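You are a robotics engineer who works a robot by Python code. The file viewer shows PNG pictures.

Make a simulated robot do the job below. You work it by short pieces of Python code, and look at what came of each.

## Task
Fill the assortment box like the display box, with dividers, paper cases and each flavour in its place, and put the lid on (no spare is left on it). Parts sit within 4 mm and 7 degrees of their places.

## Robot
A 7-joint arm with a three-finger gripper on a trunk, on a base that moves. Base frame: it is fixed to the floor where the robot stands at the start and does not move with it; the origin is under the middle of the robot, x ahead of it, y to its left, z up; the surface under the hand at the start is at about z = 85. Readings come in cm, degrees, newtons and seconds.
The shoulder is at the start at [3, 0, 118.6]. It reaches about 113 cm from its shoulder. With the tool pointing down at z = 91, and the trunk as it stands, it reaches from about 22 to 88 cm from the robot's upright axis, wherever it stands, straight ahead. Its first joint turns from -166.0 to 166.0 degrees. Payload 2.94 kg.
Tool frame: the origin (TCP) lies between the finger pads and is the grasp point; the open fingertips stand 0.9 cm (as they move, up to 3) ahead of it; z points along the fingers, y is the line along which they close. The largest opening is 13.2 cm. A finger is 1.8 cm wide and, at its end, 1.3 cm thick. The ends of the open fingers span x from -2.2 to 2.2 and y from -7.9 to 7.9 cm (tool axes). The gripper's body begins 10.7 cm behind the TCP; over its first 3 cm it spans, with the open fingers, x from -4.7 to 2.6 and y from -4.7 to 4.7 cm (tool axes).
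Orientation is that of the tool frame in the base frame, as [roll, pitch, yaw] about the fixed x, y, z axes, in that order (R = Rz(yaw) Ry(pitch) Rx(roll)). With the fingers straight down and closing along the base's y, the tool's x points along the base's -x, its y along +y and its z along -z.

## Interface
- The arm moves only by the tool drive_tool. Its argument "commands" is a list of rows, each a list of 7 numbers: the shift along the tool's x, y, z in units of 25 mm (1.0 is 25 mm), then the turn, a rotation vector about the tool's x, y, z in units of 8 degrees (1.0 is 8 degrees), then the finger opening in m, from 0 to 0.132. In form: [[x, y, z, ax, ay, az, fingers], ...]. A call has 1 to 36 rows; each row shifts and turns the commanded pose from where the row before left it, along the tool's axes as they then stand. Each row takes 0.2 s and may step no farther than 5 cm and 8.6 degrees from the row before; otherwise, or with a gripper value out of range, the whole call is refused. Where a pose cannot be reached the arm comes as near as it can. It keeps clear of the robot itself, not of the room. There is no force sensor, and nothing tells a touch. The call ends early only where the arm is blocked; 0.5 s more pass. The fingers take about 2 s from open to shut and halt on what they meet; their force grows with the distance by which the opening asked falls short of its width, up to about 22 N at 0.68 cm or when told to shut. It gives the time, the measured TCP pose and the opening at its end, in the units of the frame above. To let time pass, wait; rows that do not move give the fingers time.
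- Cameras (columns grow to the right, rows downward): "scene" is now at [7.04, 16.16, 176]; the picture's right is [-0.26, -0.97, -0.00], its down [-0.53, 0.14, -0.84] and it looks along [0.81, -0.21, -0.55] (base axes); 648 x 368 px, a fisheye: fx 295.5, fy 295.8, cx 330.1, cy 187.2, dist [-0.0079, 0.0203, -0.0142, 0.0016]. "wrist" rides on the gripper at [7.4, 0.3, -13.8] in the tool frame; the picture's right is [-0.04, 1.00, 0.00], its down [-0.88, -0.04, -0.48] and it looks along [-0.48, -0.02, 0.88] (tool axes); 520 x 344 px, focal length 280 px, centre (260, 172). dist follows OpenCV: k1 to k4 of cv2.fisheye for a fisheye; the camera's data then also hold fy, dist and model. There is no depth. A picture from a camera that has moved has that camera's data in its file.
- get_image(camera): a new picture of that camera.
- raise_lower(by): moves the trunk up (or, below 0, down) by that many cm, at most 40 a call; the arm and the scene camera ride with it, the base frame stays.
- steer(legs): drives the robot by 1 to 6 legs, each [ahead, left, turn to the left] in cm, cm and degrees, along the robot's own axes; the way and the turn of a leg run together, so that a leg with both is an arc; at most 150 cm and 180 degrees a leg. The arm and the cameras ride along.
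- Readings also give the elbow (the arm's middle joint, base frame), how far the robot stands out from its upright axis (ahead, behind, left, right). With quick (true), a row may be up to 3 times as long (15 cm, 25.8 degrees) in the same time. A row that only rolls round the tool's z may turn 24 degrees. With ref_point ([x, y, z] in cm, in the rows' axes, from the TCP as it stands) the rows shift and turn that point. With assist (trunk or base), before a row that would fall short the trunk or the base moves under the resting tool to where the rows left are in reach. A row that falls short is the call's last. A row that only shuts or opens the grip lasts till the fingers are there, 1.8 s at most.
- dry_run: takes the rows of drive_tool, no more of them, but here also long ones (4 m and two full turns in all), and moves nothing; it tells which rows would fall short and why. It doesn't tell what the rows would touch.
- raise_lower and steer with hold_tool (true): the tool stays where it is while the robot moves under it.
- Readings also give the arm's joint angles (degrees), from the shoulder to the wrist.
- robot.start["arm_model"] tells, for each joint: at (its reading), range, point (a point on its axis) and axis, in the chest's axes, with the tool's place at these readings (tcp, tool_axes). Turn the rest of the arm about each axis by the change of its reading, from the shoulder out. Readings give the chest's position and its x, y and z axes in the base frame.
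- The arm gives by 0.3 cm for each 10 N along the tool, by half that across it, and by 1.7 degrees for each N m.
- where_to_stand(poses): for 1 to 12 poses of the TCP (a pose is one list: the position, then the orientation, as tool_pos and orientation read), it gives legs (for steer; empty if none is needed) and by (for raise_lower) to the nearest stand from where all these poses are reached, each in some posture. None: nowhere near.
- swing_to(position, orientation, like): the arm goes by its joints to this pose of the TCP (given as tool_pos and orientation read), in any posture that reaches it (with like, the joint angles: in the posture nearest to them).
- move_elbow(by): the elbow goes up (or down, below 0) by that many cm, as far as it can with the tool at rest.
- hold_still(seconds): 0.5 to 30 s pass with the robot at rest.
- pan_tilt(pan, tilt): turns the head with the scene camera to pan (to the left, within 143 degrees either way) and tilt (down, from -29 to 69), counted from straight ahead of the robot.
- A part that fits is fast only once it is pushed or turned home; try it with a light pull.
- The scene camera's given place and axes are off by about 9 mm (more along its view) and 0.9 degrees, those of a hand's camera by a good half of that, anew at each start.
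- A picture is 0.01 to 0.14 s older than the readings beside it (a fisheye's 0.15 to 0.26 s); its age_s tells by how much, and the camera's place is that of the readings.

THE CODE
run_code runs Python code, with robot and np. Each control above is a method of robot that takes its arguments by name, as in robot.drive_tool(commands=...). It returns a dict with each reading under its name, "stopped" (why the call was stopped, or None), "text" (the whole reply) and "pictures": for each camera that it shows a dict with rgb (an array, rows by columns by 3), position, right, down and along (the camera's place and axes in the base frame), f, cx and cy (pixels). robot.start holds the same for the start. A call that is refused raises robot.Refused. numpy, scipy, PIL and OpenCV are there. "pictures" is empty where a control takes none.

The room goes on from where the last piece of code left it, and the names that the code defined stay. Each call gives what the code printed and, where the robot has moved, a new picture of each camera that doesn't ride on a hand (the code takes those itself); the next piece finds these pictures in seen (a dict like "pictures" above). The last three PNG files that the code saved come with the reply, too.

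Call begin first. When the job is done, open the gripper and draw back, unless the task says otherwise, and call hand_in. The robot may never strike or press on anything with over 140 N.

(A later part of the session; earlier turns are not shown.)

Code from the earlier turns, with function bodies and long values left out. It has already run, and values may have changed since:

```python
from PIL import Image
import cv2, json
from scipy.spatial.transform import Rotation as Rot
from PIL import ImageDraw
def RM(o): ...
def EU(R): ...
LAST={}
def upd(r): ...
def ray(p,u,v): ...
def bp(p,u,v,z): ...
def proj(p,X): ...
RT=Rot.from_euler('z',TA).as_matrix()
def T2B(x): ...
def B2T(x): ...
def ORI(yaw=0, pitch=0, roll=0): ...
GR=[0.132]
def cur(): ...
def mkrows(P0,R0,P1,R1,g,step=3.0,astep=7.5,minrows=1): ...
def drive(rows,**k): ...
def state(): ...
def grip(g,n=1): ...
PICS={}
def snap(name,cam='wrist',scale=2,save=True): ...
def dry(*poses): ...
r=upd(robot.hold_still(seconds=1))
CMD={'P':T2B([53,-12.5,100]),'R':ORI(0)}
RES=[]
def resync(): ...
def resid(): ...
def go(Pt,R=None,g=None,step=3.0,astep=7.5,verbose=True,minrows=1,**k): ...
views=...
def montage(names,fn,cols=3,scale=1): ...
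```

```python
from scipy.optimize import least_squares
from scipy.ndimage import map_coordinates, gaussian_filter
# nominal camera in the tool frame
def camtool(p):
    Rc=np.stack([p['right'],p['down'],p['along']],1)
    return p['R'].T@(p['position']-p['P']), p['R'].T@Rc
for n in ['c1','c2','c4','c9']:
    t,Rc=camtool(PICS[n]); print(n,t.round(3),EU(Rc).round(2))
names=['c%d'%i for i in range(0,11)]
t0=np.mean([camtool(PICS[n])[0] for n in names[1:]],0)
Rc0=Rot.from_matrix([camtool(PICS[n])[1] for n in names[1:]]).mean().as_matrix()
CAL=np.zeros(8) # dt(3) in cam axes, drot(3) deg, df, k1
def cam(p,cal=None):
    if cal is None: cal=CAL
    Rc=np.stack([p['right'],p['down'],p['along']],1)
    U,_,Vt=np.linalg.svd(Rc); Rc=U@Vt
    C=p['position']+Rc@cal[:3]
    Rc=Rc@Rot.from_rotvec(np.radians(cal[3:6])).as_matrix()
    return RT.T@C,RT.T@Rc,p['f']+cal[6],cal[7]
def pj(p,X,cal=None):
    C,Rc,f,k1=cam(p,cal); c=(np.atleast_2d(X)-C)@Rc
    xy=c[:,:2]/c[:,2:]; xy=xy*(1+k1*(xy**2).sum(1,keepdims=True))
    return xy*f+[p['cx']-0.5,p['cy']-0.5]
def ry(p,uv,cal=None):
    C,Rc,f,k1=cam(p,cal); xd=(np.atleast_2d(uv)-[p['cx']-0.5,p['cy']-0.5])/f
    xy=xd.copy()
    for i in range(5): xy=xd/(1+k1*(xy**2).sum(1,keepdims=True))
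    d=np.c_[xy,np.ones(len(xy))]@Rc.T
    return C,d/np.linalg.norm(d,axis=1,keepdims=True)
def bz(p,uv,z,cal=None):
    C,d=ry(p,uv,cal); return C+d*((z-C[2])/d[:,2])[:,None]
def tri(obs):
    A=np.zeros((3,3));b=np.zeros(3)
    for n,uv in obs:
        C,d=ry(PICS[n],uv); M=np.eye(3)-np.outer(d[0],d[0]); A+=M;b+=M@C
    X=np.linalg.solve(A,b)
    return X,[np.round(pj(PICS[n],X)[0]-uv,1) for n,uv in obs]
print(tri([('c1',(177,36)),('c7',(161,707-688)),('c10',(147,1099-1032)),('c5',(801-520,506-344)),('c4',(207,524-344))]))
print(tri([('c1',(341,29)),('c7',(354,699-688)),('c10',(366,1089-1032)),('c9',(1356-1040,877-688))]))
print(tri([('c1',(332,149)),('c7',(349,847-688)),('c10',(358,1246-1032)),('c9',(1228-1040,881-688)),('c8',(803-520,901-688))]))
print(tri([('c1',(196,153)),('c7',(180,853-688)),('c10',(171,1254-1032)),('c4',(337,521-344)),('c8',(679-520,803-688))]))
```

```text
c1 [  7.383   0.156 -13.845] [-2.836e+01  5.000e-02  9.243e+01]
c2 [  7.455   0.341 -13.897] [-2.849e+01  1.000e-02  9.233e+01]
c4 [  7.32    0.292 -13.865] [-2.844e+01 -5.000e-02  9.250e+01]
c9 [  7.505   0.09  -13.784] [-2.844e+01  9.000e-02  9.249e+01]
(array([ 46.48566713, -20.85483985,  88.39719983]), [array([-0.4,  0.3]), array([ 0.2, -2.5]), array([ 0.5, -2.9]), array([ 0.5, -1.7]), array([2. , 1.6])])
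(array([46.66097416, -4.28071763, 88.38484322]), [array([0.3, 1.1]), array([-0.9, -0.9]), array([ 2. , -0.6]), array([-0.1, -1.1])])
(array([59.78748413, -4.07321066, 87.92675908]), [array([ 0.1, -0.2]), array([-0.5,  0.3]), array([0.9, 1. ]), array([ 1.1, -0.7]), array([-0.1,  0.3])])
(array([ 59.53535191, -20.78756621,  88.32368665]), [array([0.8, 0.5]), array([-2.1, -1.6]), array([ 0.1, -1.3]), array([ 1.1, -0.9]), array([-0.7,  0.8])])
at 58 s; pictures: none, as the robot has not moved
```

```python
def rz(a): return Rot.from_euler('z',a,degrees=True).as_matrix()
def rect(b):
    cu,cv,z,yaw,W,L=b[:6]
    return np.array([[-W/2,-L/2,0],[-W/2,L/2,0],[W/2,L/2,0],[W/2,-L/2,0]])@rz(yaw).T+[cu,cv,z]
BOX=np.array([53.1,-12.5,88.3,0,13.1,16.6])
def blue(rgb):
    f=rgb.astype(float); return (f[...,2]-f[...,0])
def edgepts(p,A,B,inside,img,rng=5,n=30,thr=12,lo=0.06):
    out=[]
    a,b=pj(p,A)[0],pj(p,B)[0]; t=(b-a)/np.linalg.norm(b-a); nn=np.array([-t[1],t[0]])
    if (pj(p,inside)[0]-a)@nn>0: nn=-nn
    s=np.arange(-rng,rng+.01,0.1)
    for k in np.linspace(lo,1-lo,n):
        q=pj(p,A+(B-A)*k)[0]
        if not(8<q[0]<512 and 8<q[1]<336): continue
        pr=np.mean([map_coordinates(img,[q[1]+s*nn[1]+j*t[1],q[0]+s*nn[0]+j*t[0]],order=3) for j in (-1,0,1)],0)
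        gdt=-np.gradient(pr,0.1); i=np.argmax(gdt)
        if gdt[i]>thr and 3<i<len(s)-4: out.append(q+s[i]*nn)
    return np.array(out).reshape(-1,2)
def lineres(p,A,B,pts,cal=None):
    C,d=ry(p,pts,cal); nrm=np.cross(A-C,B-C); nrm/=np.linalg.norm(nrm)
    return d@nrm*280
def boxedges(names,BOX,rng=5):
    E=[]
    for n in names:
        p=PICS[n]; img=gaussian_filter(blue(p['rgb']),0.5); c=rect(BOX); C=cam(p)[0]
        for i in range(4):
            A,B=c[i],c[(i+1)%4]; m=(A+B)/2-BOX[:3]; m/=np.linalg.norm(m)
            if (C-A)@m>-0.3: continue
            pts=edgepts(p,A,B,BOX[:3],img,rng)
            if len(pts)>5: E.append((n,i,pts))
    return E
def fit(E,BOX,free,PP=None):
    PP=PP or PICS
    def f(x):
        cal=CAL.copy(); cal[free]=x[6:]; c=rect(x)
        return np.concatenate([lineres(PP[n],c[i],c[(i+1)%4],pts,cal) for n,i,pts in E])
    s=least_squares(f,np.r_[BOX,CAL[free]],loss='soft_l1',f_scale=0.5)
    cal=CAL.copy(); cal[free]=s.x[6:]
    return s.x[:6],cal,f(s.x)
E=boxedges(names,BOX,6)
for it in range(2):
    BOX,CAL,res=fit(E,BOX,[0,1,2,3,4,5]); print(BOX.round(2),CAL.round(2),np.median(abs(res)),res.std())
    E=boxedges(names,BOX,3)
b,c,res=fit(E,BOX,[0,1,2,3,4,5,6,7]); print('f,k1',b.round(2),c.round(3),np.median(abs(res)),res.std())
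def alt(p,P,R):
    q=dict(p); q['position']=P+R@t0; Rc=R@Rc0; q['right'],q['down'],q['along']=Rc.T; return q
PA={n:alt(PICS[n],PICS[n]['P'],PICS[n]['R']) for n in names}
b,c,res=fit(E,BOX,[0,1,2,3,4,5],PA); print('tool reading',b.round(2),c.round(3),np.median(abs(res)),res.std())
cm=[([53,-12.5,100],ORI(0))]+views
PB={n:alt(PICS[n],T2B(cm[i][0]),cm[i][1]) for i,n in enumerate(names)}
b,c,res=fit(E,BOX,[0,1,2,3,4,5],PB); print('cmd',b.round(2),c.round(3),np.median(abs(res)),res.std())
c=rect(BOX)
for n,i,pts in E:
    r=lineres(PICS[n],c[i],c[(i+1)%4],pts); print(n,i,len(pts),np.median(r).round(2),r.std().round(2),end=' | ')
```

```text
[ 52.99 -12.48  88.21  -0.23  13.36  16.91] [ 0.34 -0.36 -0.22 -0.54 -0.44  0.03  0.    0.  ] 0.47065818499153084 0.7409428482521815
[ 52.99 -12.48  88.22  -0.22  13.36  16.91] [ 0.34 -0.36 -0.23 -0.55 -0.43  0.04  0.    0.  ] 0.4830466482799324 0.6984805115389287
f,k1 [ 52.98 -12.49  88.14  -0.26  13.37  16.91] [ 0.318 -0.249 -1.085 -0.25  -0.397  0.085  9.352  0.022] 0.4308217918685166 0.6748282851534387
tool reading [ 53.05 -12.42  88.01   0.09  13.51  17.13] [ 0.326 -0.087 -0.27   0.014 -0.227 -0.246  0.     0.   ] 0.35229851927224815 0.6262607378168353
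cmd [ 53.1  -12.32  88.15  -0.17  13.6   17.24] [ 0.621 -0.033 -0.468  0.07  -0.741 -0.202  0.     0.   ] 0.28529543559042414 0.4623330334306406
c0 1 30 -1.17 0.07 | c0 2 30 0.0 0.25 | c0 3 30 0.56 0.11 | c1 1 30 -0.0 0.07 | c1 2 30 -0.0 0.13 | c1 3 30 -0.55 0.08 | c2 1 26 -0.46 0.1 | c2 2 22 -0.29 0.38 | c2 3 28 0.39 0.1 | c3 0 30 0.25 0.11 | c3 2 30 -0.68 0.08 | c3 3 22 -1.21 0.24 | c4 0 29 0.18 0.22 | c4 2 28 -0.17 0.07 | c4 3 30 0.79 0.13 | c5 0 30 -0.95 0.11 | c5 1 13 0.31 0.04 | c5 2 16 0.47 0.11 | c5 3 30 -1.11 0.16 | c6 0 30 -0.66 0.15 | c6 2 30 0.89 0.09 | c6 3 30 0.0 0.1 | c7 0 30 -0.15 0.06 | c7 1 30 -0.26 0.14 | c7 2 30 0.4 0.14 | c7 3 30 0.36 0.13 | c8 0 29 -0.77 0.1 | c8 1 30 0.19 0.25 | c8 2 30 0.6 0.16 | c8 3 28 -0.6 0.06 | c9 0 30 1.94 0.11 | c9 1 30 0.44 0.1 | c9 2 30 -1.54 0.11 | c10 0 30 0.58 0.1 | c10 1 30 0.53 0.11 | c10 2 30 -0.0 0.14 | c10 3 30 -0.09 0.14 |
at 58 s; pictures: none, as the robot has not moved
```

```python
def camPR(p):
    Rc=np.stack([p['right'],p['down'],p['along']],1); U,_,Vt=np.linalg.svd(Rc); R=U@Vt@Rc0.T
    return p['position']-R@t0,R
for i,n in enumerate(names):
    PICS[n]['cmd']=(T2B(cm[i][0]),cm[i][1]); PICS[n]['raw']=camPR(PICS[n])
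def blend(p,w,wr=None):
    wr=wr or w
    Ps=[p['cmd'][0],p['P'],p['raw'][0]]; Rs=[p['cmd'][1],p['R'],p['raw'][1]]
    return alt(p,np.average(Ps,0,w),Rot.from_matrix(Rs).mean(weights=np.array(wr)+1e-9).as_matrix())
for w,wr in [((1,0,0),None),((0,1,1),None),((1,1,1),None),((2,1,1),None),((4,1,1),None),((1,1,0),None),((2,1,0),None),((1,0,0),(0,1,1)),((0,1,1),(1,0,0)),((1,0,0),(1,1,1)),((1,1,1),(1,0,0))]:
    PB={n:blend(PICS[n],w,wr) for n in names}
    b,c,res=fit(E,BOX,[0,1,2,3,4,5],PB); print(w,wr,b.round(2),c[:6].round(2),np.median(abs(res)).round(3),res.std().round(3))
for n in names:
    p=PICS[n]
    print(n,B2T(p['P']-p['cmd'][0]).round(2),B2T(p['raw'][0]-p['cmd'][0]).round(2),np.degrees(B2T(Rot.from_matrix(p['R']@p['cmd'][1].T).as_rotvec())).round(2),np.degrees(B2T(Rot.from_matrix(p['raw'][1]@p['cmd'][1].T).as_rotvec())).round(2))
```

```text
(1, 0, 0) None [ 53.1  -12.32  88.15  -0.17  13.6   17.24] [ 0.62 -0.03 -0.47  0.07 -0.74 -0.2 ] 0.285 0.462
(0, 1, 1) None [ 5.303e+01 -1.244e+01  8.814e+01 -8.000e-02  1.341e+01  1.701e+01] [ 0.36 -0.18 -0.23 -0.2  -0.36 -0.09] 0.187 0.357
(1, 1, 1) None [ 53.05 -12.41  88.14  -0.14  13.47  17.08] [ 0.47 -0.13 -0.3  -0.09 -0.53 -0.11] 0.163 0.325
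(2, 1, 1) None [ 53.06 -12.39  88.14  -0.17  13.5   17.12] [ 0.52 -0.1  -0.34 -0.05 -0.61 -0.12] 0.186 0.338
(4, 1, 1) None [ 53.07 -12.36  88.14  -0.19  13.53  17.16] [ 0.56 -0.08 -0.38 -0.01 -0.68 -0.14] 0.212 0.367
(1, 1, 0) None [ 5.308e+01 -1.237e+01  8.807e+01 -4.000e-02  1.354e+01  1.719e+01] [ 0.47 -0.04 -0.34  0.08 -0.49 -0.22] 0.282 0.439
(2, 1, 0) None [ 5.308e+01 -1.236e+01  8.810e+01 -8.000e-02  1.356e+01  1.720e+01] [ 0.52 -0.04 -0.38  0.07 -0.57 -0.22] 0.266 0.419
(1, 0, 0) (0, 1, 1) [ 53.05 -12.39  88.2   -0.4   13.51  17.14] [ 0.59 -0.09 -0.35 -0.01 -0.78  0.06] 0.211 0.439
(0, 1, 1) (1, 0, 0) [ 5.308e+01 -1.238e+01  8.808e+01  1.000e-02  1.347e+01  1.709e+01] [ 0.46 -0.09 -0.29 -0.04 -0.48 -0.27] 0.272 0.396
(1, 0, 0) (1, 1, 1) [ 53.07 -12.37  88.18  -0.36  13.53  17.17] [ 0.61 -0.07 -0.37  0.03 -0.79 -0.  ] 0.227 0.424
(1, 1, 1) (1, 0, 0) [ 5.309e+01 -1.236e+01  8.811e+01 -4.000e-02  1.352e+01  1.715e+01] [ 0.52 -0.08 -0.36 -0.02 -0.59 -0.27] 0.249 0.377
c0 [-0.02 -0.13 -0.11] [0.01 0.12 0.01] [-0.3  0.2 -0.1] [-0.4   0.15 -0.09]
c1 [-0.09 -0.03 -0.13] [-0.12 -0.1  -0.13] [-0.3  0.2 -0.1] [-0.27  0.25 -0.12]
c2 [ 0.07  0.06 -0.24] [ 0.01  0.17 -0.17] [ 0.   0.1 -0.2] [-0.02  0.01 -0.12]
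c3 [-0.04 -0.05 -0.18] [ 0.04 -0.11 -0.13] [-0.35 -0.07 -0.  ] [-0.3   0.03 -0.06]
c4 [ 0.02  0.03 -0.02] [ 0.06 -0.02  0.01] [-0.1  0.3 -0. ] [-0.13  0.38 -0.09]
c5 [ 0.12 -0.04 -0.12] [-0.03 -0.16  0.02] [-0.14 -0.14 -0.  ] [-0.14 -0.05  0.09]
c6 [ 0.02  0.12 -0.02] [-0.01 -0.03 -0.15] [-0.3   0.1   0.07] [-0.24  0.09  0.  ]
c7 [-0.   -0.03 -0.31] [-0.17 -0.03 -0.28] [-0.19  0.1   0.15] [-0.11  0.13  0.19]
c8 [ 0.09 -0.07 -0.2 ] [-0.16 -0.12 -0.09] [-0.07  0.35  0.1 ] [-0.01  0.4   0.17]
c9 [-0.09 -0.02 -0.14] [ 0.05 -0.15 -0.2 ] [-0.2  0.2 -0. ] [-0.16  0.26 -0.08]
c10 [-0.06  0.06 -0.03] [ 0.03 -0.   -0.21] [-0.1   0.3  -0.08] [-0.11  0.28 -0.06]
at 58 s; pictures: none, as the robot has not moved
```

```python
bias_p=T2B([-0.015,-0.02,-0.125]); bias_R=Rot.from_rotvec(T2B(np.radians([-0.18,0.16,0]))).as_matrix()
for n in names:
    p=PICS[n]; p['cmd']=(p['cmd'][0]+bias_p,bias_R@p['cmd'][1]); PICS[n]=blend(p,(1,1,1),(0.3,1,1))
CMD['P']=CMD['P']+bias_p; CMD['R']=bias_R@CMD['R']
BOX,CAL,res=fit(E,BOX,[0,1,2,3,4,5]); print(BOX.round(2),CAL.round(2),np.median(abs(res)),res.std())
b,c,res=fit(E,BOX,[0,1,2,3,4,5,6,7]); print('f,k1',b.round(2),c.round(3),np.median(abs(res)),res.std())
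RES=[]
def snap(name,scale=2,save=True,w=(1,1,1)):
    p=dict(robot.get_image(camera='wrist')['pictures']['wrist'])
    p['P'],p['R']=cur(); p['grip']=LAST['grip_width']; p['cmd']=(CMD['P'].copy(),CMD['R'].copy()); p['raw']=camPR(p)
    p=blend(p,w,(0.3*w[0],1,1)); PICS[name]=p
    if save:
        im=Image.fromarray(p['rgb']); im.resize((im.width*scale,im.height*scale),Image.BICUBIC).save(name+'.png')
    return p
def toolof(p):
    P,R=camPR(p); return B2T(P),RT.T@R
def still(s=0.5): return upd(robot.hold_still(seconds=s))
def ortho(n,u0,u1,v0,v1,z,ppc=40,grid=1):
    p=PICS[n] if isinstance(n,str) else n
    us=np.arange(u1,u0,-1/ppc); vs=np.arange(v1,v0,-1/ppc)
    U,V=np.meshgrid(us,vs,indexing='ij')
    q=pj(p,np.c_[U.ravel(),V.ravel(),np.full(U.size,z)]).reshape(*U.shape,2).astype(np.float32)
    im=cv2.remap(p['rgb'],q[...,0],q[...,1],cv2.INTER_CUBIC)
    im=Image.fromarray(im); d=ImageDraw.Draw(im,'RGBA')
    if grid:
        for u in np.arange(np.ceil(u0),u1,grid):
            y=(u1-u)*ppc; d.line([(0,y),(im.width,y)],fill=(0,255,255,50)); d.text((2,y),'%g'%u,fill=(255,255,0))
        for v in np.arange(np.ceil(v0),v1,grid):
            x=(v1-v)*ppc; d.line([(x,0),(x,im.height)],fill=(0,255,255,50)); d.text((x+1,2),'%g'%v,fill=(255,255,0))
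    return im
def crop(n,x0,y0,x1,y1,s,fn=None,gain=1.0,lines=(),pts=()):
    p=PICS[n]; a=p['rgb'][y0:y1,x0:x1]
    if gain!=1: a=(255*(a/255.)**(1/gain)).astype(np.uint8)
    im=Image.fromarray(a).resize(((x1-x0)*s,(y1-y0)*s),Image.BICUBIC); d=ImageDraw.Draw(im,'RGBA')
    for L in lines:
        q=(pj(p,np.array(L))+0.5-[x0,y0])*s; d.line([tuple(a) for a in q],fill=(0,255,0,170))
    for X in pts:
        q=((pj(p,np.array(X))+0.5-[x0,y0])*s)[0]; d.ellipse([q[0]-2,q[1]-2,q[0]+2,q[1]+2],fill=(255,0,0))
    if fn: im.save(fn)
    return im
go([53,-12.5,100],ORI(-45))
go([51,-25,96],ORI(-90,-12)); still(); snap('d1',save=False)
go([51,-29.5,97],ORI(-90,10)); still(); snap('d2',save=False)
go([53,-19,93.5],ORI(-90,0)); still(); snap('d3')
crop('d1',130,20,400,220,5,'d1.png'); crop('d2',110,20,410,250,4,'d2.png');
```

```text
[ 53.03 -12.43  88.11  -0.16  13.45  17.07] [ 0.44 -0.15 -0.29 -0.14 -0.5  -0.07  0.    0.  ] 0.1673076245650175 0.3346244919361503
f,k1 [ 53.03 -12.43  88.12  -0.16  13.45  17.06] [ 0.444 -0.144 -0.434 -0.127 -0.502 -0.075  1.618  0.   ] 0.17123932480745094 0.33091838436579707
T[ 53.06 -12.68 100.05] yaw -45.0 z-axis [ 0.005  0.002 -1.   ] grip 13.23 J [37.1, 0.1, 31.4, 112.1, 0.5, 36.0, 26.3] t 59 | res [ 0.06 -0.18  0.05] [ 0.1 -0.3  0. ]
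T[ 51.02 -25.03  96.07] yaw -90.3 z-axis [ 0.002 -0.201 -0.98 ] grip 13.23 J [46.4, 2.3, 38.1, 107.6, -22.1, 28.0, 81.7] t 61 | res [ 0.02 -0.03  0.07] [ 0.4 -0.2 -0.3]
T[ 51.04 -29.7   96.89] yaw -89.9 z-axis [-0.     0.172 -0.985] grip 13.23 J [60.7, 13.7, 30.1, 98.4, 10.7, 44.7, 39.9] t 64 | res [ 0.04 -0.2  -0.11] [-0.1 -0.   0.1]
T[ 53.02 -18.84  93.41] yaw -90.0 z-axis [ 0.003  0.009 -1.   ] grip 13.23 J [44.8, 8.7, 34.8, 107.5, 1.1, 28.9, 63.1] t 66 | res [ 0.02  0.16 -0.09] [ 0.5 -0.2 -0. ]
at 66 s; pictures: scene, d3.png, d1.png, d2.png
```

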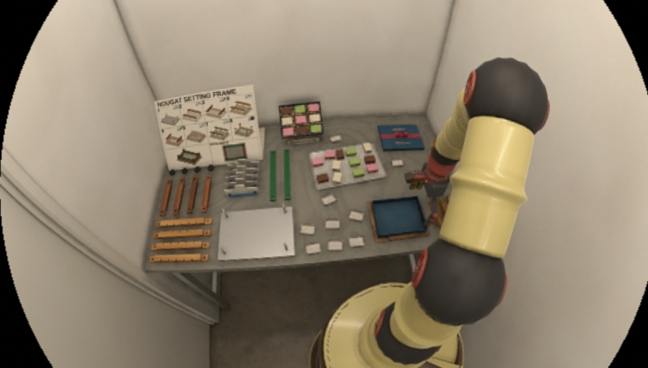

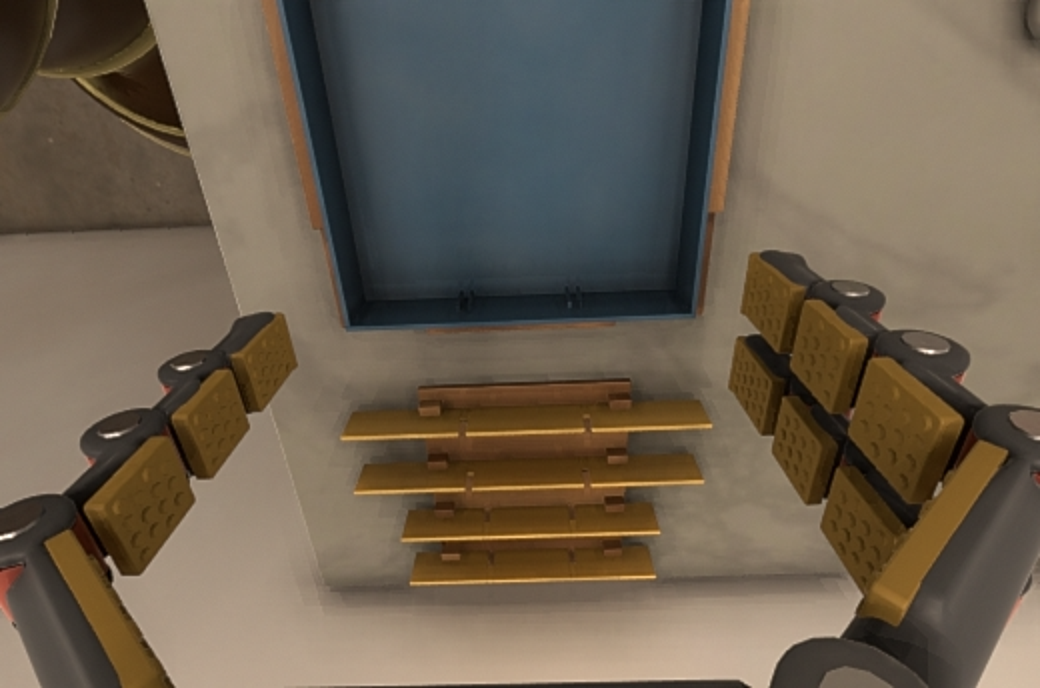

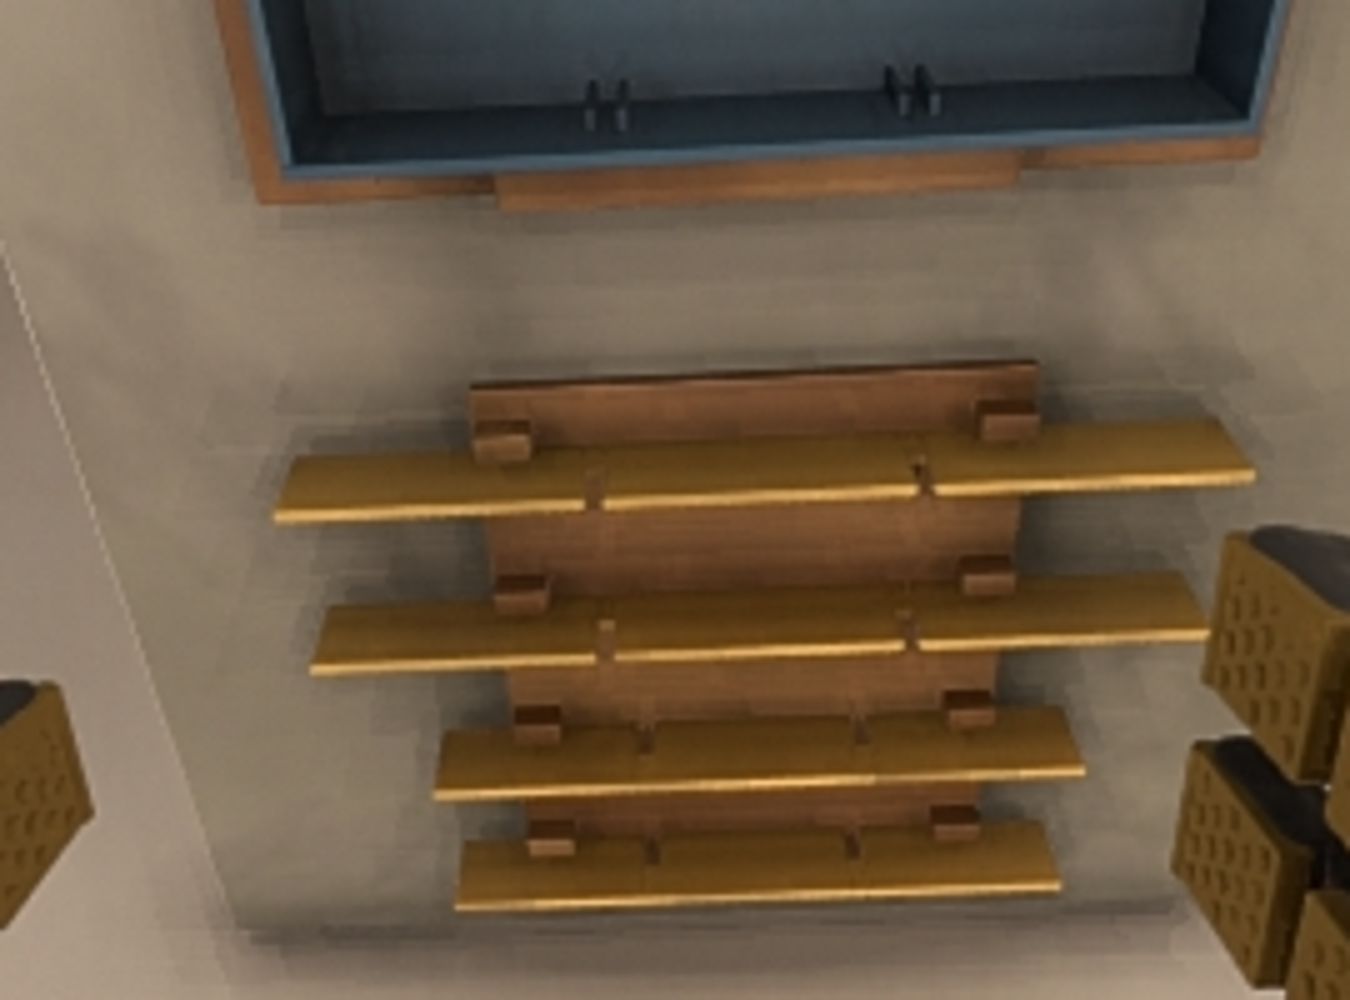

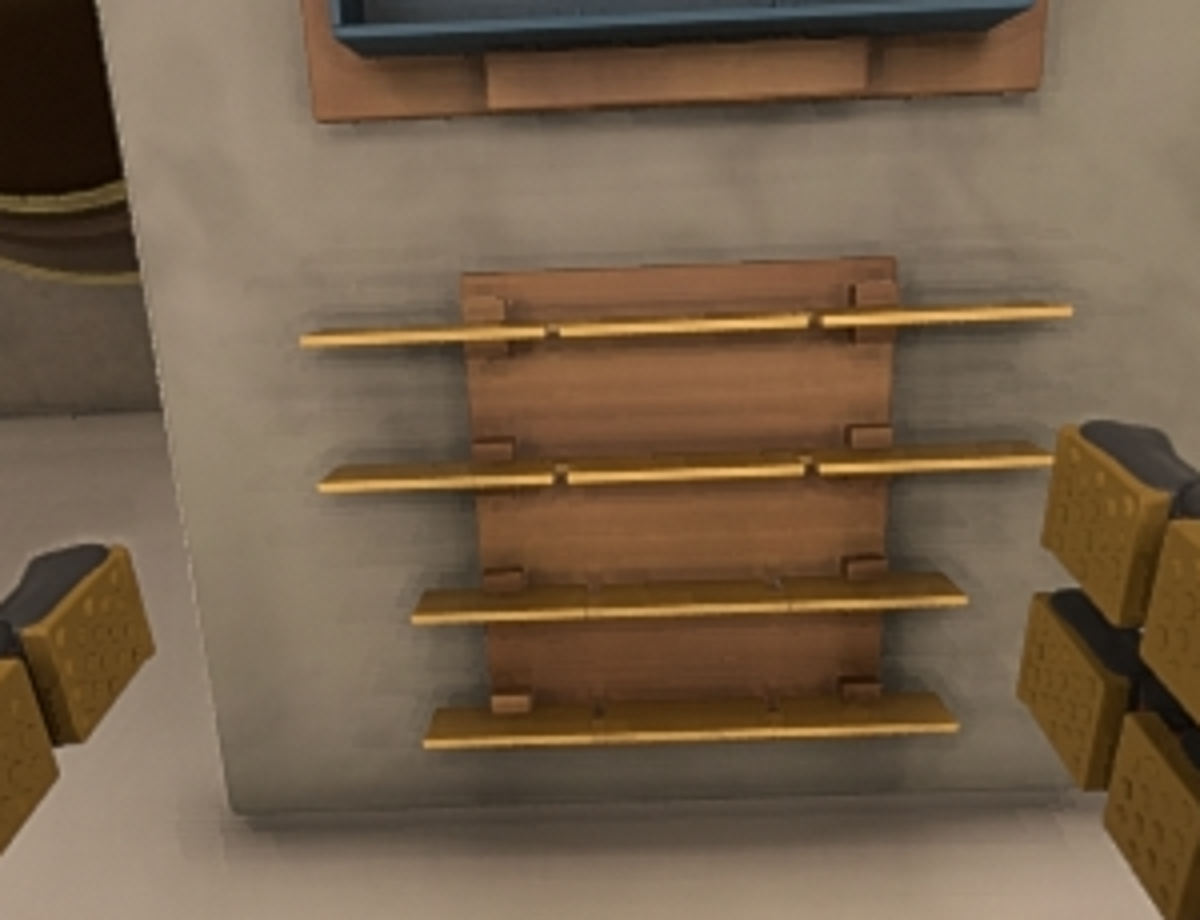

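```python
def c2p(x,y,x0,y0,s): return (x0+x/s-0.5,y0+y/s-0.5)
d1=lambda x,y:('d1',c2p(x,y,130,20,5)); d2=lambda x,y:('d2',c2p(x,y,110,20,4)); f2=lambda n,x,y:(n,c2p(x,y,0,0,2))
pts={'L1n':[d1(275,517),d2(301,343),f2('d3',341,438)],'L1f':[d1(1255,474),d2(1073,310),f2('d3',712,426)],
'L2n':[d1(311,668),d2(318,488),f2('d3',354,492)],
'S1n':[d1(435,795),d2(412,620),f2('d3',402,540)],'S1f':[d1(1085,771),d2(969,600),f2('d3',661,533)],
'S2n':[d1(455,906),d2(424,744),f2('d3',410,583)],'S2f':[d1(1062,886),d2(959,726),f2('d3',656,576)],
'L1s1':[d1(593,503),d2(552,332),f2('d3',462,434)],'L1s2':[d1(926,489),d2(816,321),f2('d3',588,430)],
'rackn':[d1(471,386),d2(461,274),f2('d3',419,387)],'rackf':[d1(1038,362),d2(896,258),f2('d3',631,380)],
'tabc':[d1(237,926),d2(232,812),f2('d3',327,588)],
'jign':[d1(258,203),d2(315,122)],'jigf':[d1(1258,154),d2(1040,90)],
'floor_n':[d1(323,115),f2('d3',361,302)],'floor_f':[d1(1196,75),f2('d3',677,289)],
}
for k,o in pts.items():
    X,r=tri(o); print(k,X.round(2),np.abs(r).max())
ims=[crop('d1',235,25,330,55,14,gain=1.8),crop('d3',220,132,315,162,14,gain=1.8)]
Image.fromarray(np.vstack([np.array(i) for i in ims])).save('g.png')
```

```text
L1n [ 44.83 -26.55  87.45] 0.7
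L1f [ 61.29 -26.53  87.49] 0.1
L2n [ 44.81 -29.75  87.44] 0.5
S1n [ 46.64 -32.95  87.49] 0.5
S1f [ 59.49 -32.92  87.53] 0.2
S2n [ 46.6  -36.14  87.46] 0.4
S2f [ 59.49 -36.12  87.47] 0.2
L1s1 [ 50.26 -26.54  87.47] 0.4
L1s2 [ 55.86 -26.54  87.49] 0.2
rackn [ 48.14 -25.33  85.34] 0.6
rackf [ 58.04 -25.39  85.29] 0.1
tabc [ 40.78 -39.03  85.22] 0.9
jign [ 45.2  -22.01  85.54] 0.4
jigf [ 60.96 -22.03  85.46] 0.2
floor_n [ 46.66 -20.45  86.47] 1.3
floor_f [ 59.76 -20.82  85.46] 0.2
at 66 s; pictures: g.png
```

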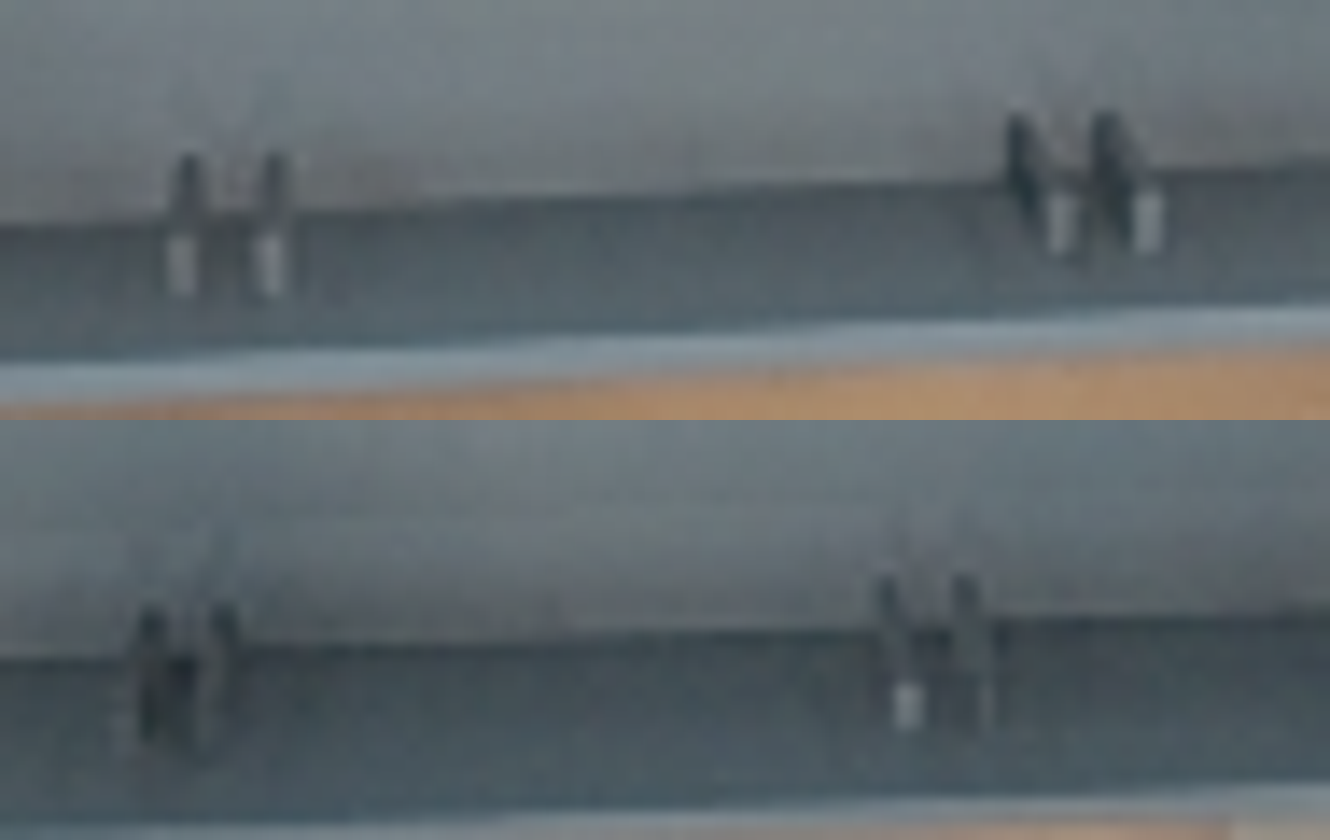

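```python
print('wall-floor',bz(PICS['d3'],[(0,116),(107,112.5)],0).round(1), bz(PICS['d2'],[(110,124),(149,123)],0).round(1))
go([66,-15,100],ORI(0))
for g in (0.08,0.05,0.035,0.02,0.01,0.0):
    grip(g); still(); snap('g%d'%(g*1000),save=False); print(g,LAST['grip_width'])
montage(['g80','g50','g35','g20','g10','g0'],'m.png',3,1)
```

```text
wall-floor [[-51.1 -39.6   0. ]
 [ -8.2 -40.    0. ]] [[-10.9 -39.8  -0. ]
 [  5.  -40.    0. ]]
T[ 65.75 -15.16 100.07] yaw 0.0 z-axis [ 0.003  0.003 -1.   ] grip 13.23 J [35.5, 15.8, 27.2, 93.1, 0.5, 43.6, -17.0] t 69 | res [-0.25 -0.16  0.07] [ 0.2 -0.2  0. ]
T[ 65.88 -15.26 100.11] yaw 0.0 z-axis [ 0.002  0.007 -1.   ] grip 8.00 J [35.6, 15.9, 27.2, 92.9, 0.6, 43.7, -17.2] t 71
0.08 8.0
T[ 66.07 -15.26  99.97] yaw 0.0 z-axis [ 0.002  0.007 -1.   ] grip 5.01 J [35.6, 16.0, 27.2, 92.9, 0.7, 43.8, -17.3] t 72
0.05 5.01
T[ 66.04 -15.24 100.01] yaw 0.0 z-axis [-0.     0.007 -1.   ] grip 3.52 J [35.6, 16.0, 27.2, 92.9, 0.7, 43.9, -17.3] t 74
0.035 3.52
T[ 66.04 -15.24 100.  ] yaw 0.1 z-axis [ 0.002  0.003 -1.   ] grip 2.00 J [35.5, 15.8, 27.2, 93.0, 0.4, 43.6, -17.0] t 75
0.02 2.0
T[ 65.97 -15.17  99.97] yaw 0.1 z-axis [-0.     0.003 -1.   ] grip 0.99 J [35.6, 15.9, 27.2, 92.9, 0.4, 43.8, -17.0] t 76
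0.01 0.99
T[ 65.93 -15.28 100.2 ] yaw 0.1 z-axis [-0.     0.003 -1.   ] grip 0.00 J [35.5, 16.0, 27.1, 92.8, 0.4, 43.9, -17.0] t 78
0.0 0.0
at 78 s; pictures: scene, m.png
```

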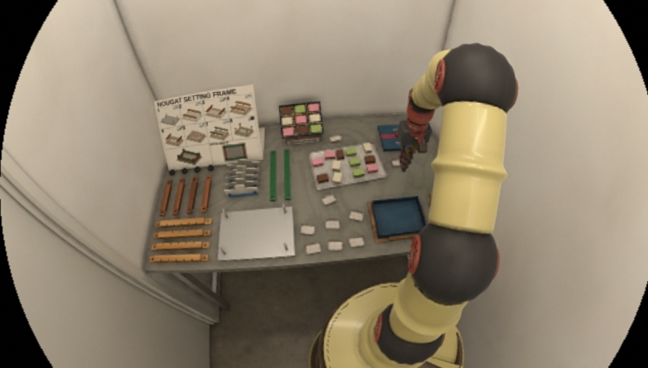

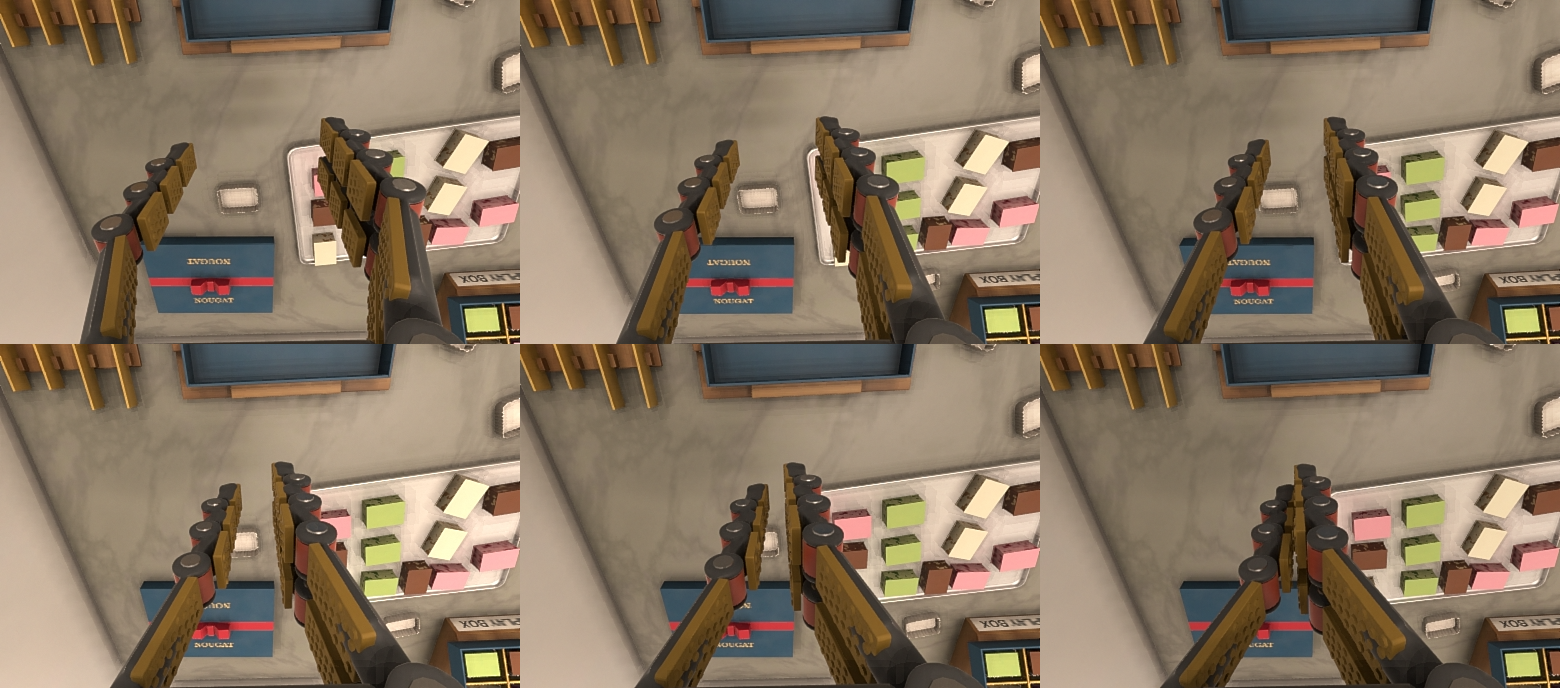

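```python
a=[crop('g80',150,105,370,225,5),crop('g35',190,105,330,225,5),crop('g20',200,105,320,225,5)]
W=Image.new('RGB',(1300,1200)); W.paste(a[0],(0,0)); W.paste(a[1],(0,600)); W.paste(a[2],(700,600)); W.save('m.png')
crop('c10',90,110,440,230,4,'m2.png')
def toolray(uv):
    p=alt(PICS['c10'],np.zeros(3),RT); C,d=ry(p,uv); return C,d
print(toolray((260,172)))
```

```text
(array([  7.61780899,   0.68116332, -14.02318636]), array([[-0.47865252, -0.026598  ,  0.87760145]]))
at 78 s; pictures: m.png, m2.png
```

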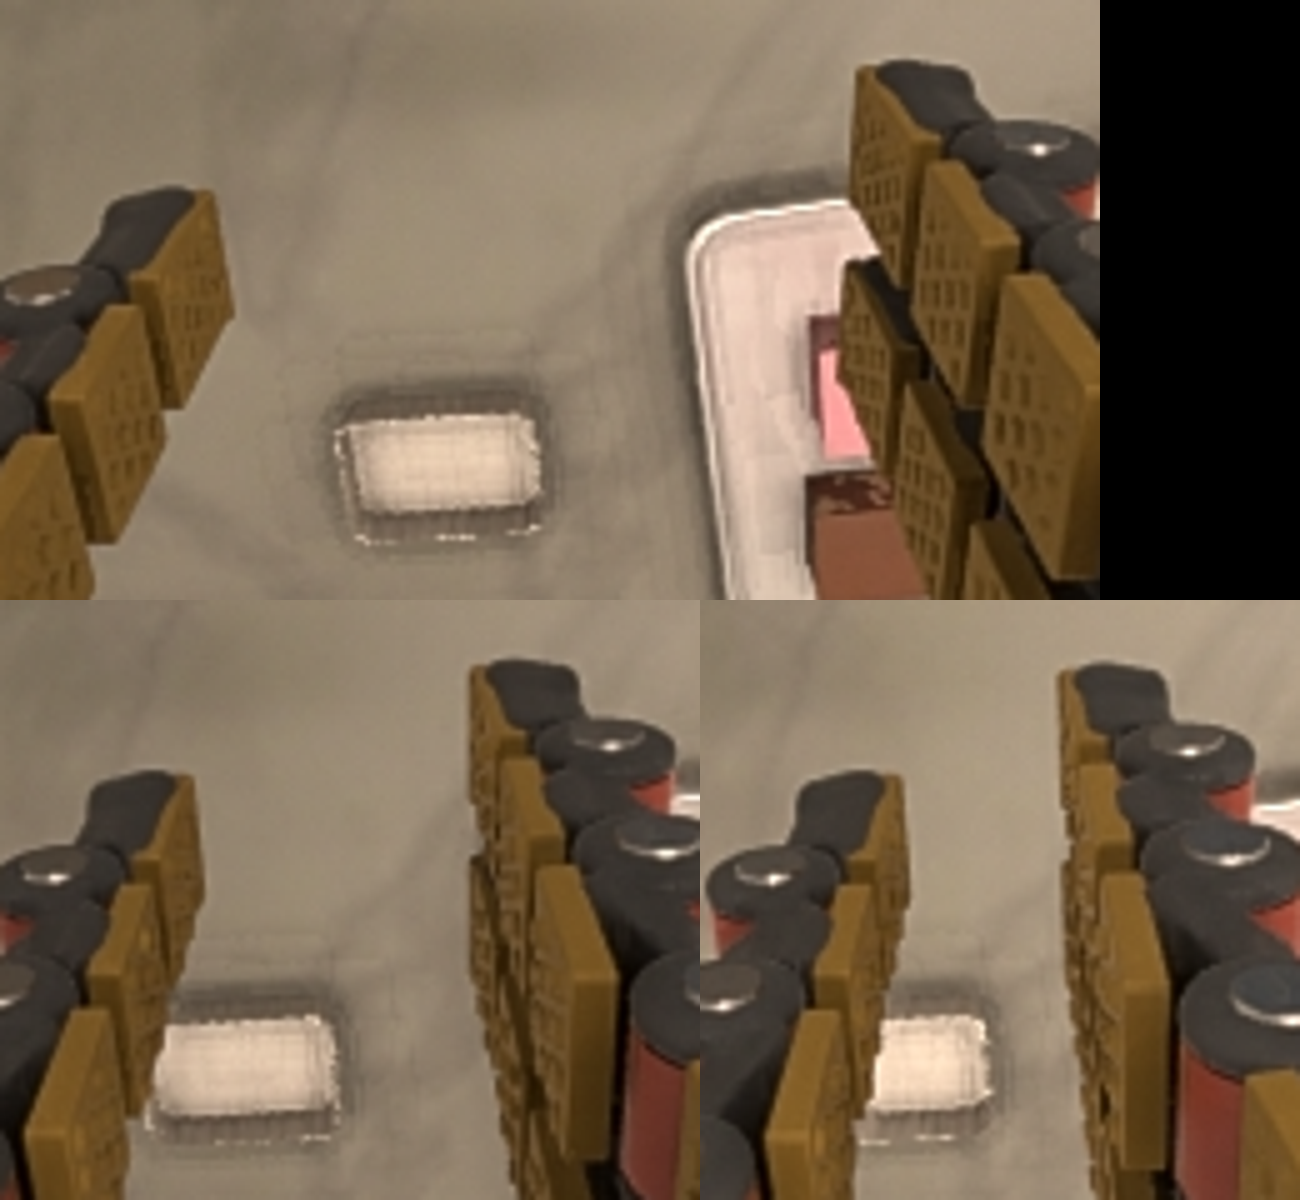

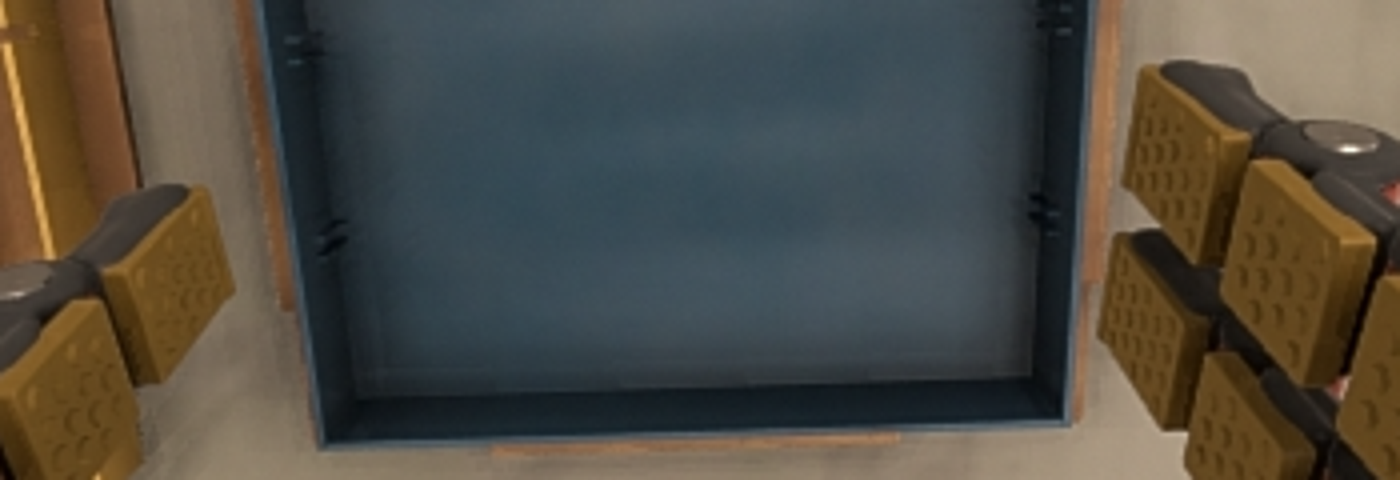

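```python
def tp(uv,ax,val):
    C,d=toolray(uv); d=d[0]; return (C+d*(val-C[ax])/d[ax]).round(2)
print('open: thumb',tp(c2p(205,188,90,110,4),1,-6.6),tp(c2p(235,292,90,110,4),1,-6.6),' f1',tp(c2p(1140,68,90,110,4),1,6.6),tp(c2p(1121,183,90,110,4),1,6.6),' f2',tp(c2p(1114,236,90,110,4),1,6.6),tp(c2p(1098,333,90,110,4),1,6.6))
print('8: thumb',tp(c2p(213,192,150,105,5),1,-4),tp(c2p(235,316,150,105,5),1,-4),' f1',tp(c2p(857,68,150,105,5),1,4),tp(c2p(849,200,150,105,5),1,4),' f2',tp(c2p(845,264,150,105,5),1,4),tp(c2p(838,380,150,105,5),1,4))
for x1,x2 in ((0.87,2.15),):
    print('open',tp(c2p(205,188,90,110,4),0,x1),tp(c2p(1140,68,90,110,4),0,x2))
    print('8',tp(c2p(213,192,150,105,5),0,x1),tp(c2p(857,68,150,105,5),0,x2))
    print('3.5',tp(c2p(194,176,190,105,5),0,x1),tp(c2p(471,67,190,105,5),0,x2))
    print('2',tp(c2p(203,176,200,105,5),0,x1),tp(c2p(360,71,200,105,5),0,x2))
```

```text
open: thumb [ 0.98 -6.6   0.53] [-0.79 -6.6   0.57]  f1 [2.22 6.6  0.58] [0.48 6.6  0.61]  f2 [-0.36  6.6   0.56] [-2.07  6.6   0.58]
8: thumb [ 0.98 -4.    2.29] [-0.8  -4.    2.32]  f1 [2.27 4.   2.26] [0.56 4.   2.25]  f2 [-0.34  4.    2.26] [-2.06  4.    2.25]
open [ 0.87 -6.73  0.78] [2.15 6.68 0.77]
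8 [ 0.87 -4.08  2.57] [2.15 4.07 2.62]
3.5 [ 0.87 -1.78  2.88] [2.15 1.82 2.96]
2 [ 0.87 -1.01  2.8 ] [2.15 1.05 2.9 ]
at 78 s; pictures: none, as the robot has not moved
```

```python
def bax(n,uv,ax,val):
    C,d=ry(PICS[n],uv); d=d[0]; return (C+d*(val-C[ax])/d[ax]).round(2)
for q in [(182,296),(272,294),(1062,253),(1150,251)]: print(bax('d1',c2p(*q,235,25,14),1,-20.76))
for q in [(182,234),(272,232),(1060,193),(1148,191),(192,152),(278,150),(1018,113),(1105,111)]: print(bz(PICS['d1'],c2p(*q,235,25,14),86.9).round(2),bz(PICS['d1'],c2p(*q,235,25,14),85.75).round(2))
print('floor line',bax('d1',c2p(640,198,235,25,14),1,-20.76))
grip(0.08)
go([53,-12.5,97],ORI(-90)); 
go([53,-14.5,93.5],ORI(-90,12)); still(); snap('e1',save=False)
go([53,-17,93.5],ORI(-90,-8)); still(); snap('e2',save=False)
go([53,-8,93.5],ORI(-90,8)); still(); snap('e3',save=False)
montage(['e1','e2','e3'],'m.png',2,1.5)
```

```text
[ 50.66 -20.76  86.99]
[ 51.12 -20.76  87.03]
[ 55.16 -20.76  87.  ]
[ 55.61 -20.76  87.04]
[[ 50.67 -20.48  86.9 ]] [[ 50.62 -20.8   85.75]]
[[ 51.13 -20.5   86.9 ]] [[ 51.1  -20.81  85.75]]
[[ 55.15 -20.5   86.9 ]] [[ 55.34 -20.81  85.75]]
[[ 55.6  -20.51  86.9 ]] [[ 55.81 -20.82  85.75]]
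[[ 50.75 -20.1   86.9 ]] [[ 50.7  -20.39  85.75]]
[[ 51.19 -20.11  86.9 ]] [[ 51.16 -20.4   85.75]]
[[ 54.91 -20.11  86.9 ]] [[ 55.08 -20.4   85.75]]
[[ 55.35 -20.12  86.9 ]] [[ 55.54 -20.42  85.75]]
floor line [ 53.09 -20.76  85.64]
T[ 65.88 -15.26 100.21] yaw 0.0 z-axis [ 0.002  0.007 -1.   ] grip 7.97 J [35.6, 15.9, 27.2, 92.9, 0.6, 43.9, -17.2] t 80
T[ 53.05 -12.56  97.02] yaw -90.0 z-axis [ 0.007  0.002 -1.   ] grip 7.97 J [37.0, 2.2, 34.1, 111.5, 0.4, 31.8, 71.4] t 83 | res [ 0.05 -0.06  0.02] [ 0.1 -0.4 -0. ]
T[ 53.03 -14.53  93.71] yaw -89.9 z-axis [ 0.005  0.216 -0.976] grip 7.97 J [46.0, 8.8, 35.8, 106.0, 19.0, 36.3, 46.6] t 84 | res [ 0.03 -0.03  0.21] [ 0.5 -0.3  0. ]
T[ 52.92 -17.18  93.62] yaw -90.3 z-axis [ 0.006 -0.134 -0.991] grip 7.97 J [38.3, 5.4, 37.0, 109.7, -16.5, 25.7, 85.4] t 85 | res [-0.08 -0.18  0.12] [ 0.3 -0.4 -0.2]
T[53.09 -7.93 93.71] yaw -90.0 z-axis [ 0.003  0.137 -0.991] grip 7.97 J [35.8, 5.8, 35.5, 111.3, 15.3, 30.2, 59.7] t 87 | res [0.09 0.07 0.21] [-0.1 -0.2 -0. ]
at 87 s; pictures: scene, m.png
```

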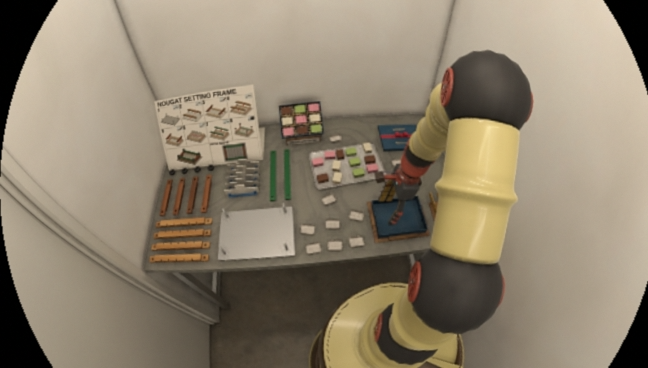

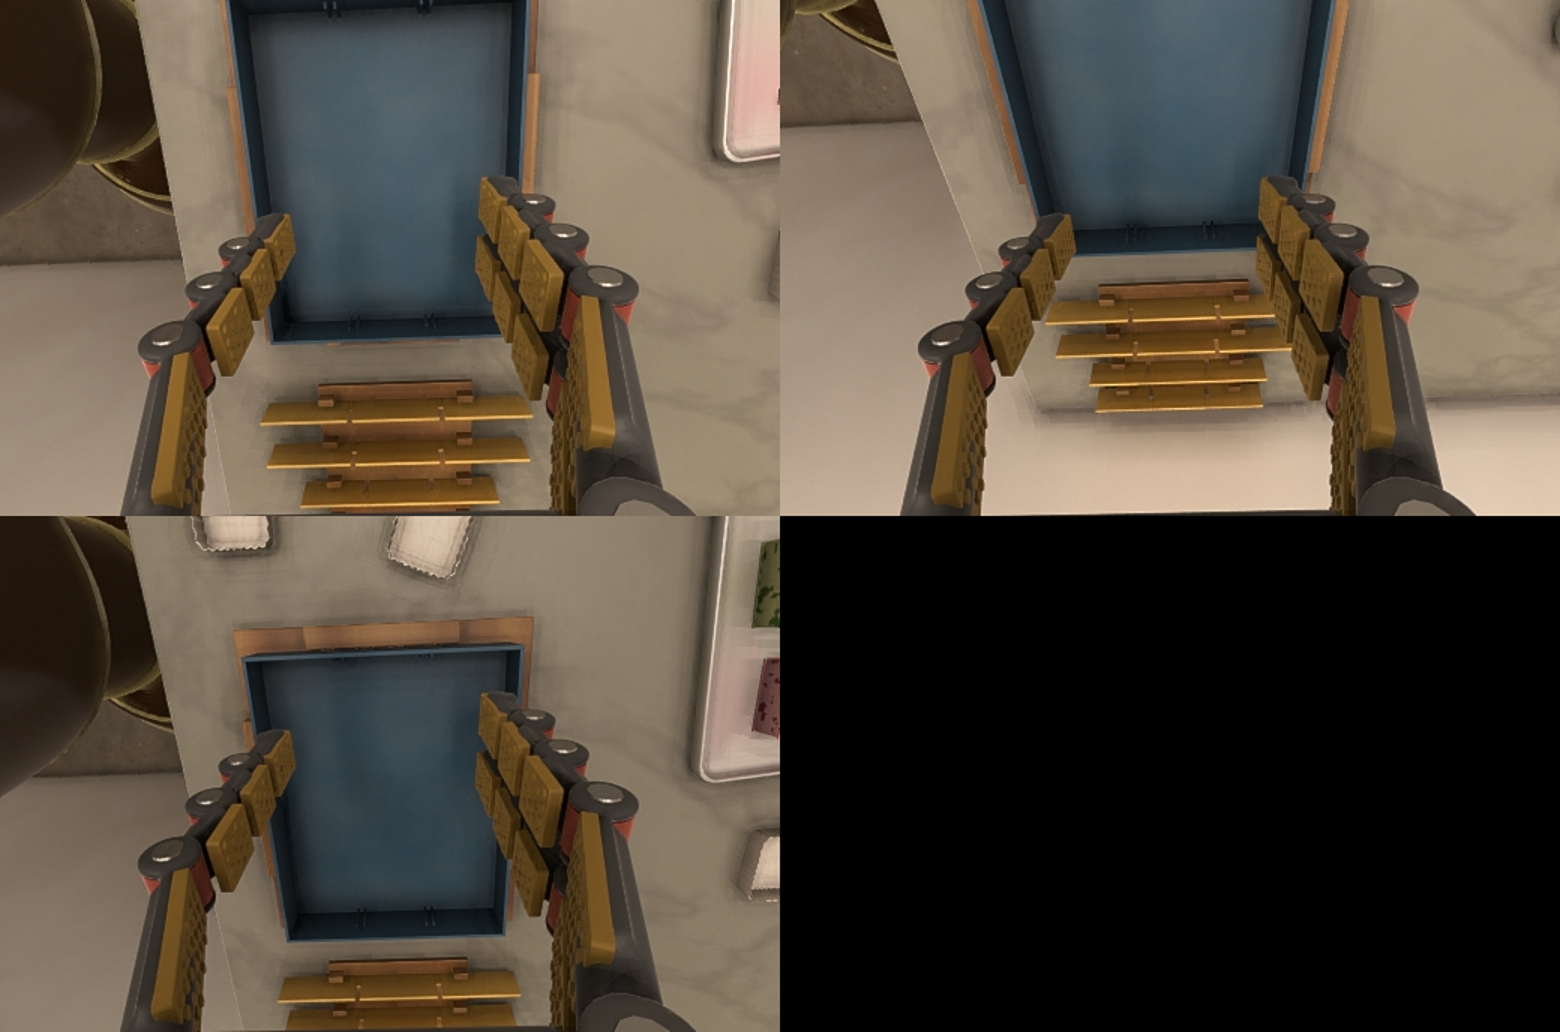

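```python
go([53,-14,97],ORI(-60),g=0.05)
go([53.06,-26.54,96],ORI(0),g=0.018)
go([53.06,-26.54,91.5],ORI(0),step=1.5); still(); p=snap('h1',save=False)
LV=[-26.54,-29.75,-32.94,-36.13]
def divlines(v,L,uc=53.06,zt=87.47): return [[uc-L/2,v,zt],[uc+L/2,v,zt]]
crop('h1',100,0,400,344,3,'h1.png',lines=[divlines(LV[0],16.46),divlines(LV[1],16.46),divlines(LV[2],12.87),divlines(LV[3],12.87)]);
print(np.mean(RES,0).round(2),np.std(RES,0).round(2))
```

```text
T[ 53.11 -13.95  97.03] yaw -60.0 z-axis [ 0.002  0.003 -1.   ] grip 4.99 J [38.7, 3.3, 33.6, 110.6, 0.5, 32.1, 39.8] t 89 | res [0.11 0.05 0.03] [ 0.2 -0.1 -0. ]
T[ 52.96 -26.51  95.97] yaw -0.2 z-axis [ 0.     0.003 -1.   ] grip 1.77 J [52.5, 10.4, 32.5, 102.3, 0.4, 34.7, -33.8] t 91 | res [-0.1   0.03 -0.03] [ 0.2 -0.  -0.2]
T[ 53.1  -26.51  91.68] yaw -0.3 z-axis [ 0.     0.003 -1.   ] grip 1.77 J [52.5, 14.0, 34.7, 101.0, 0.3, 30.2, -33.7] t 92 | res [0.04 0.03 0.18] [ 0.2 -0.  -0.3]
[ 0.   -0.04  0.06  0.21 -0.19 -0.07] [0.1  0.11 0.1  0.19 0.14 0.13]
at 92 s; pictures: scene, h1.png
```

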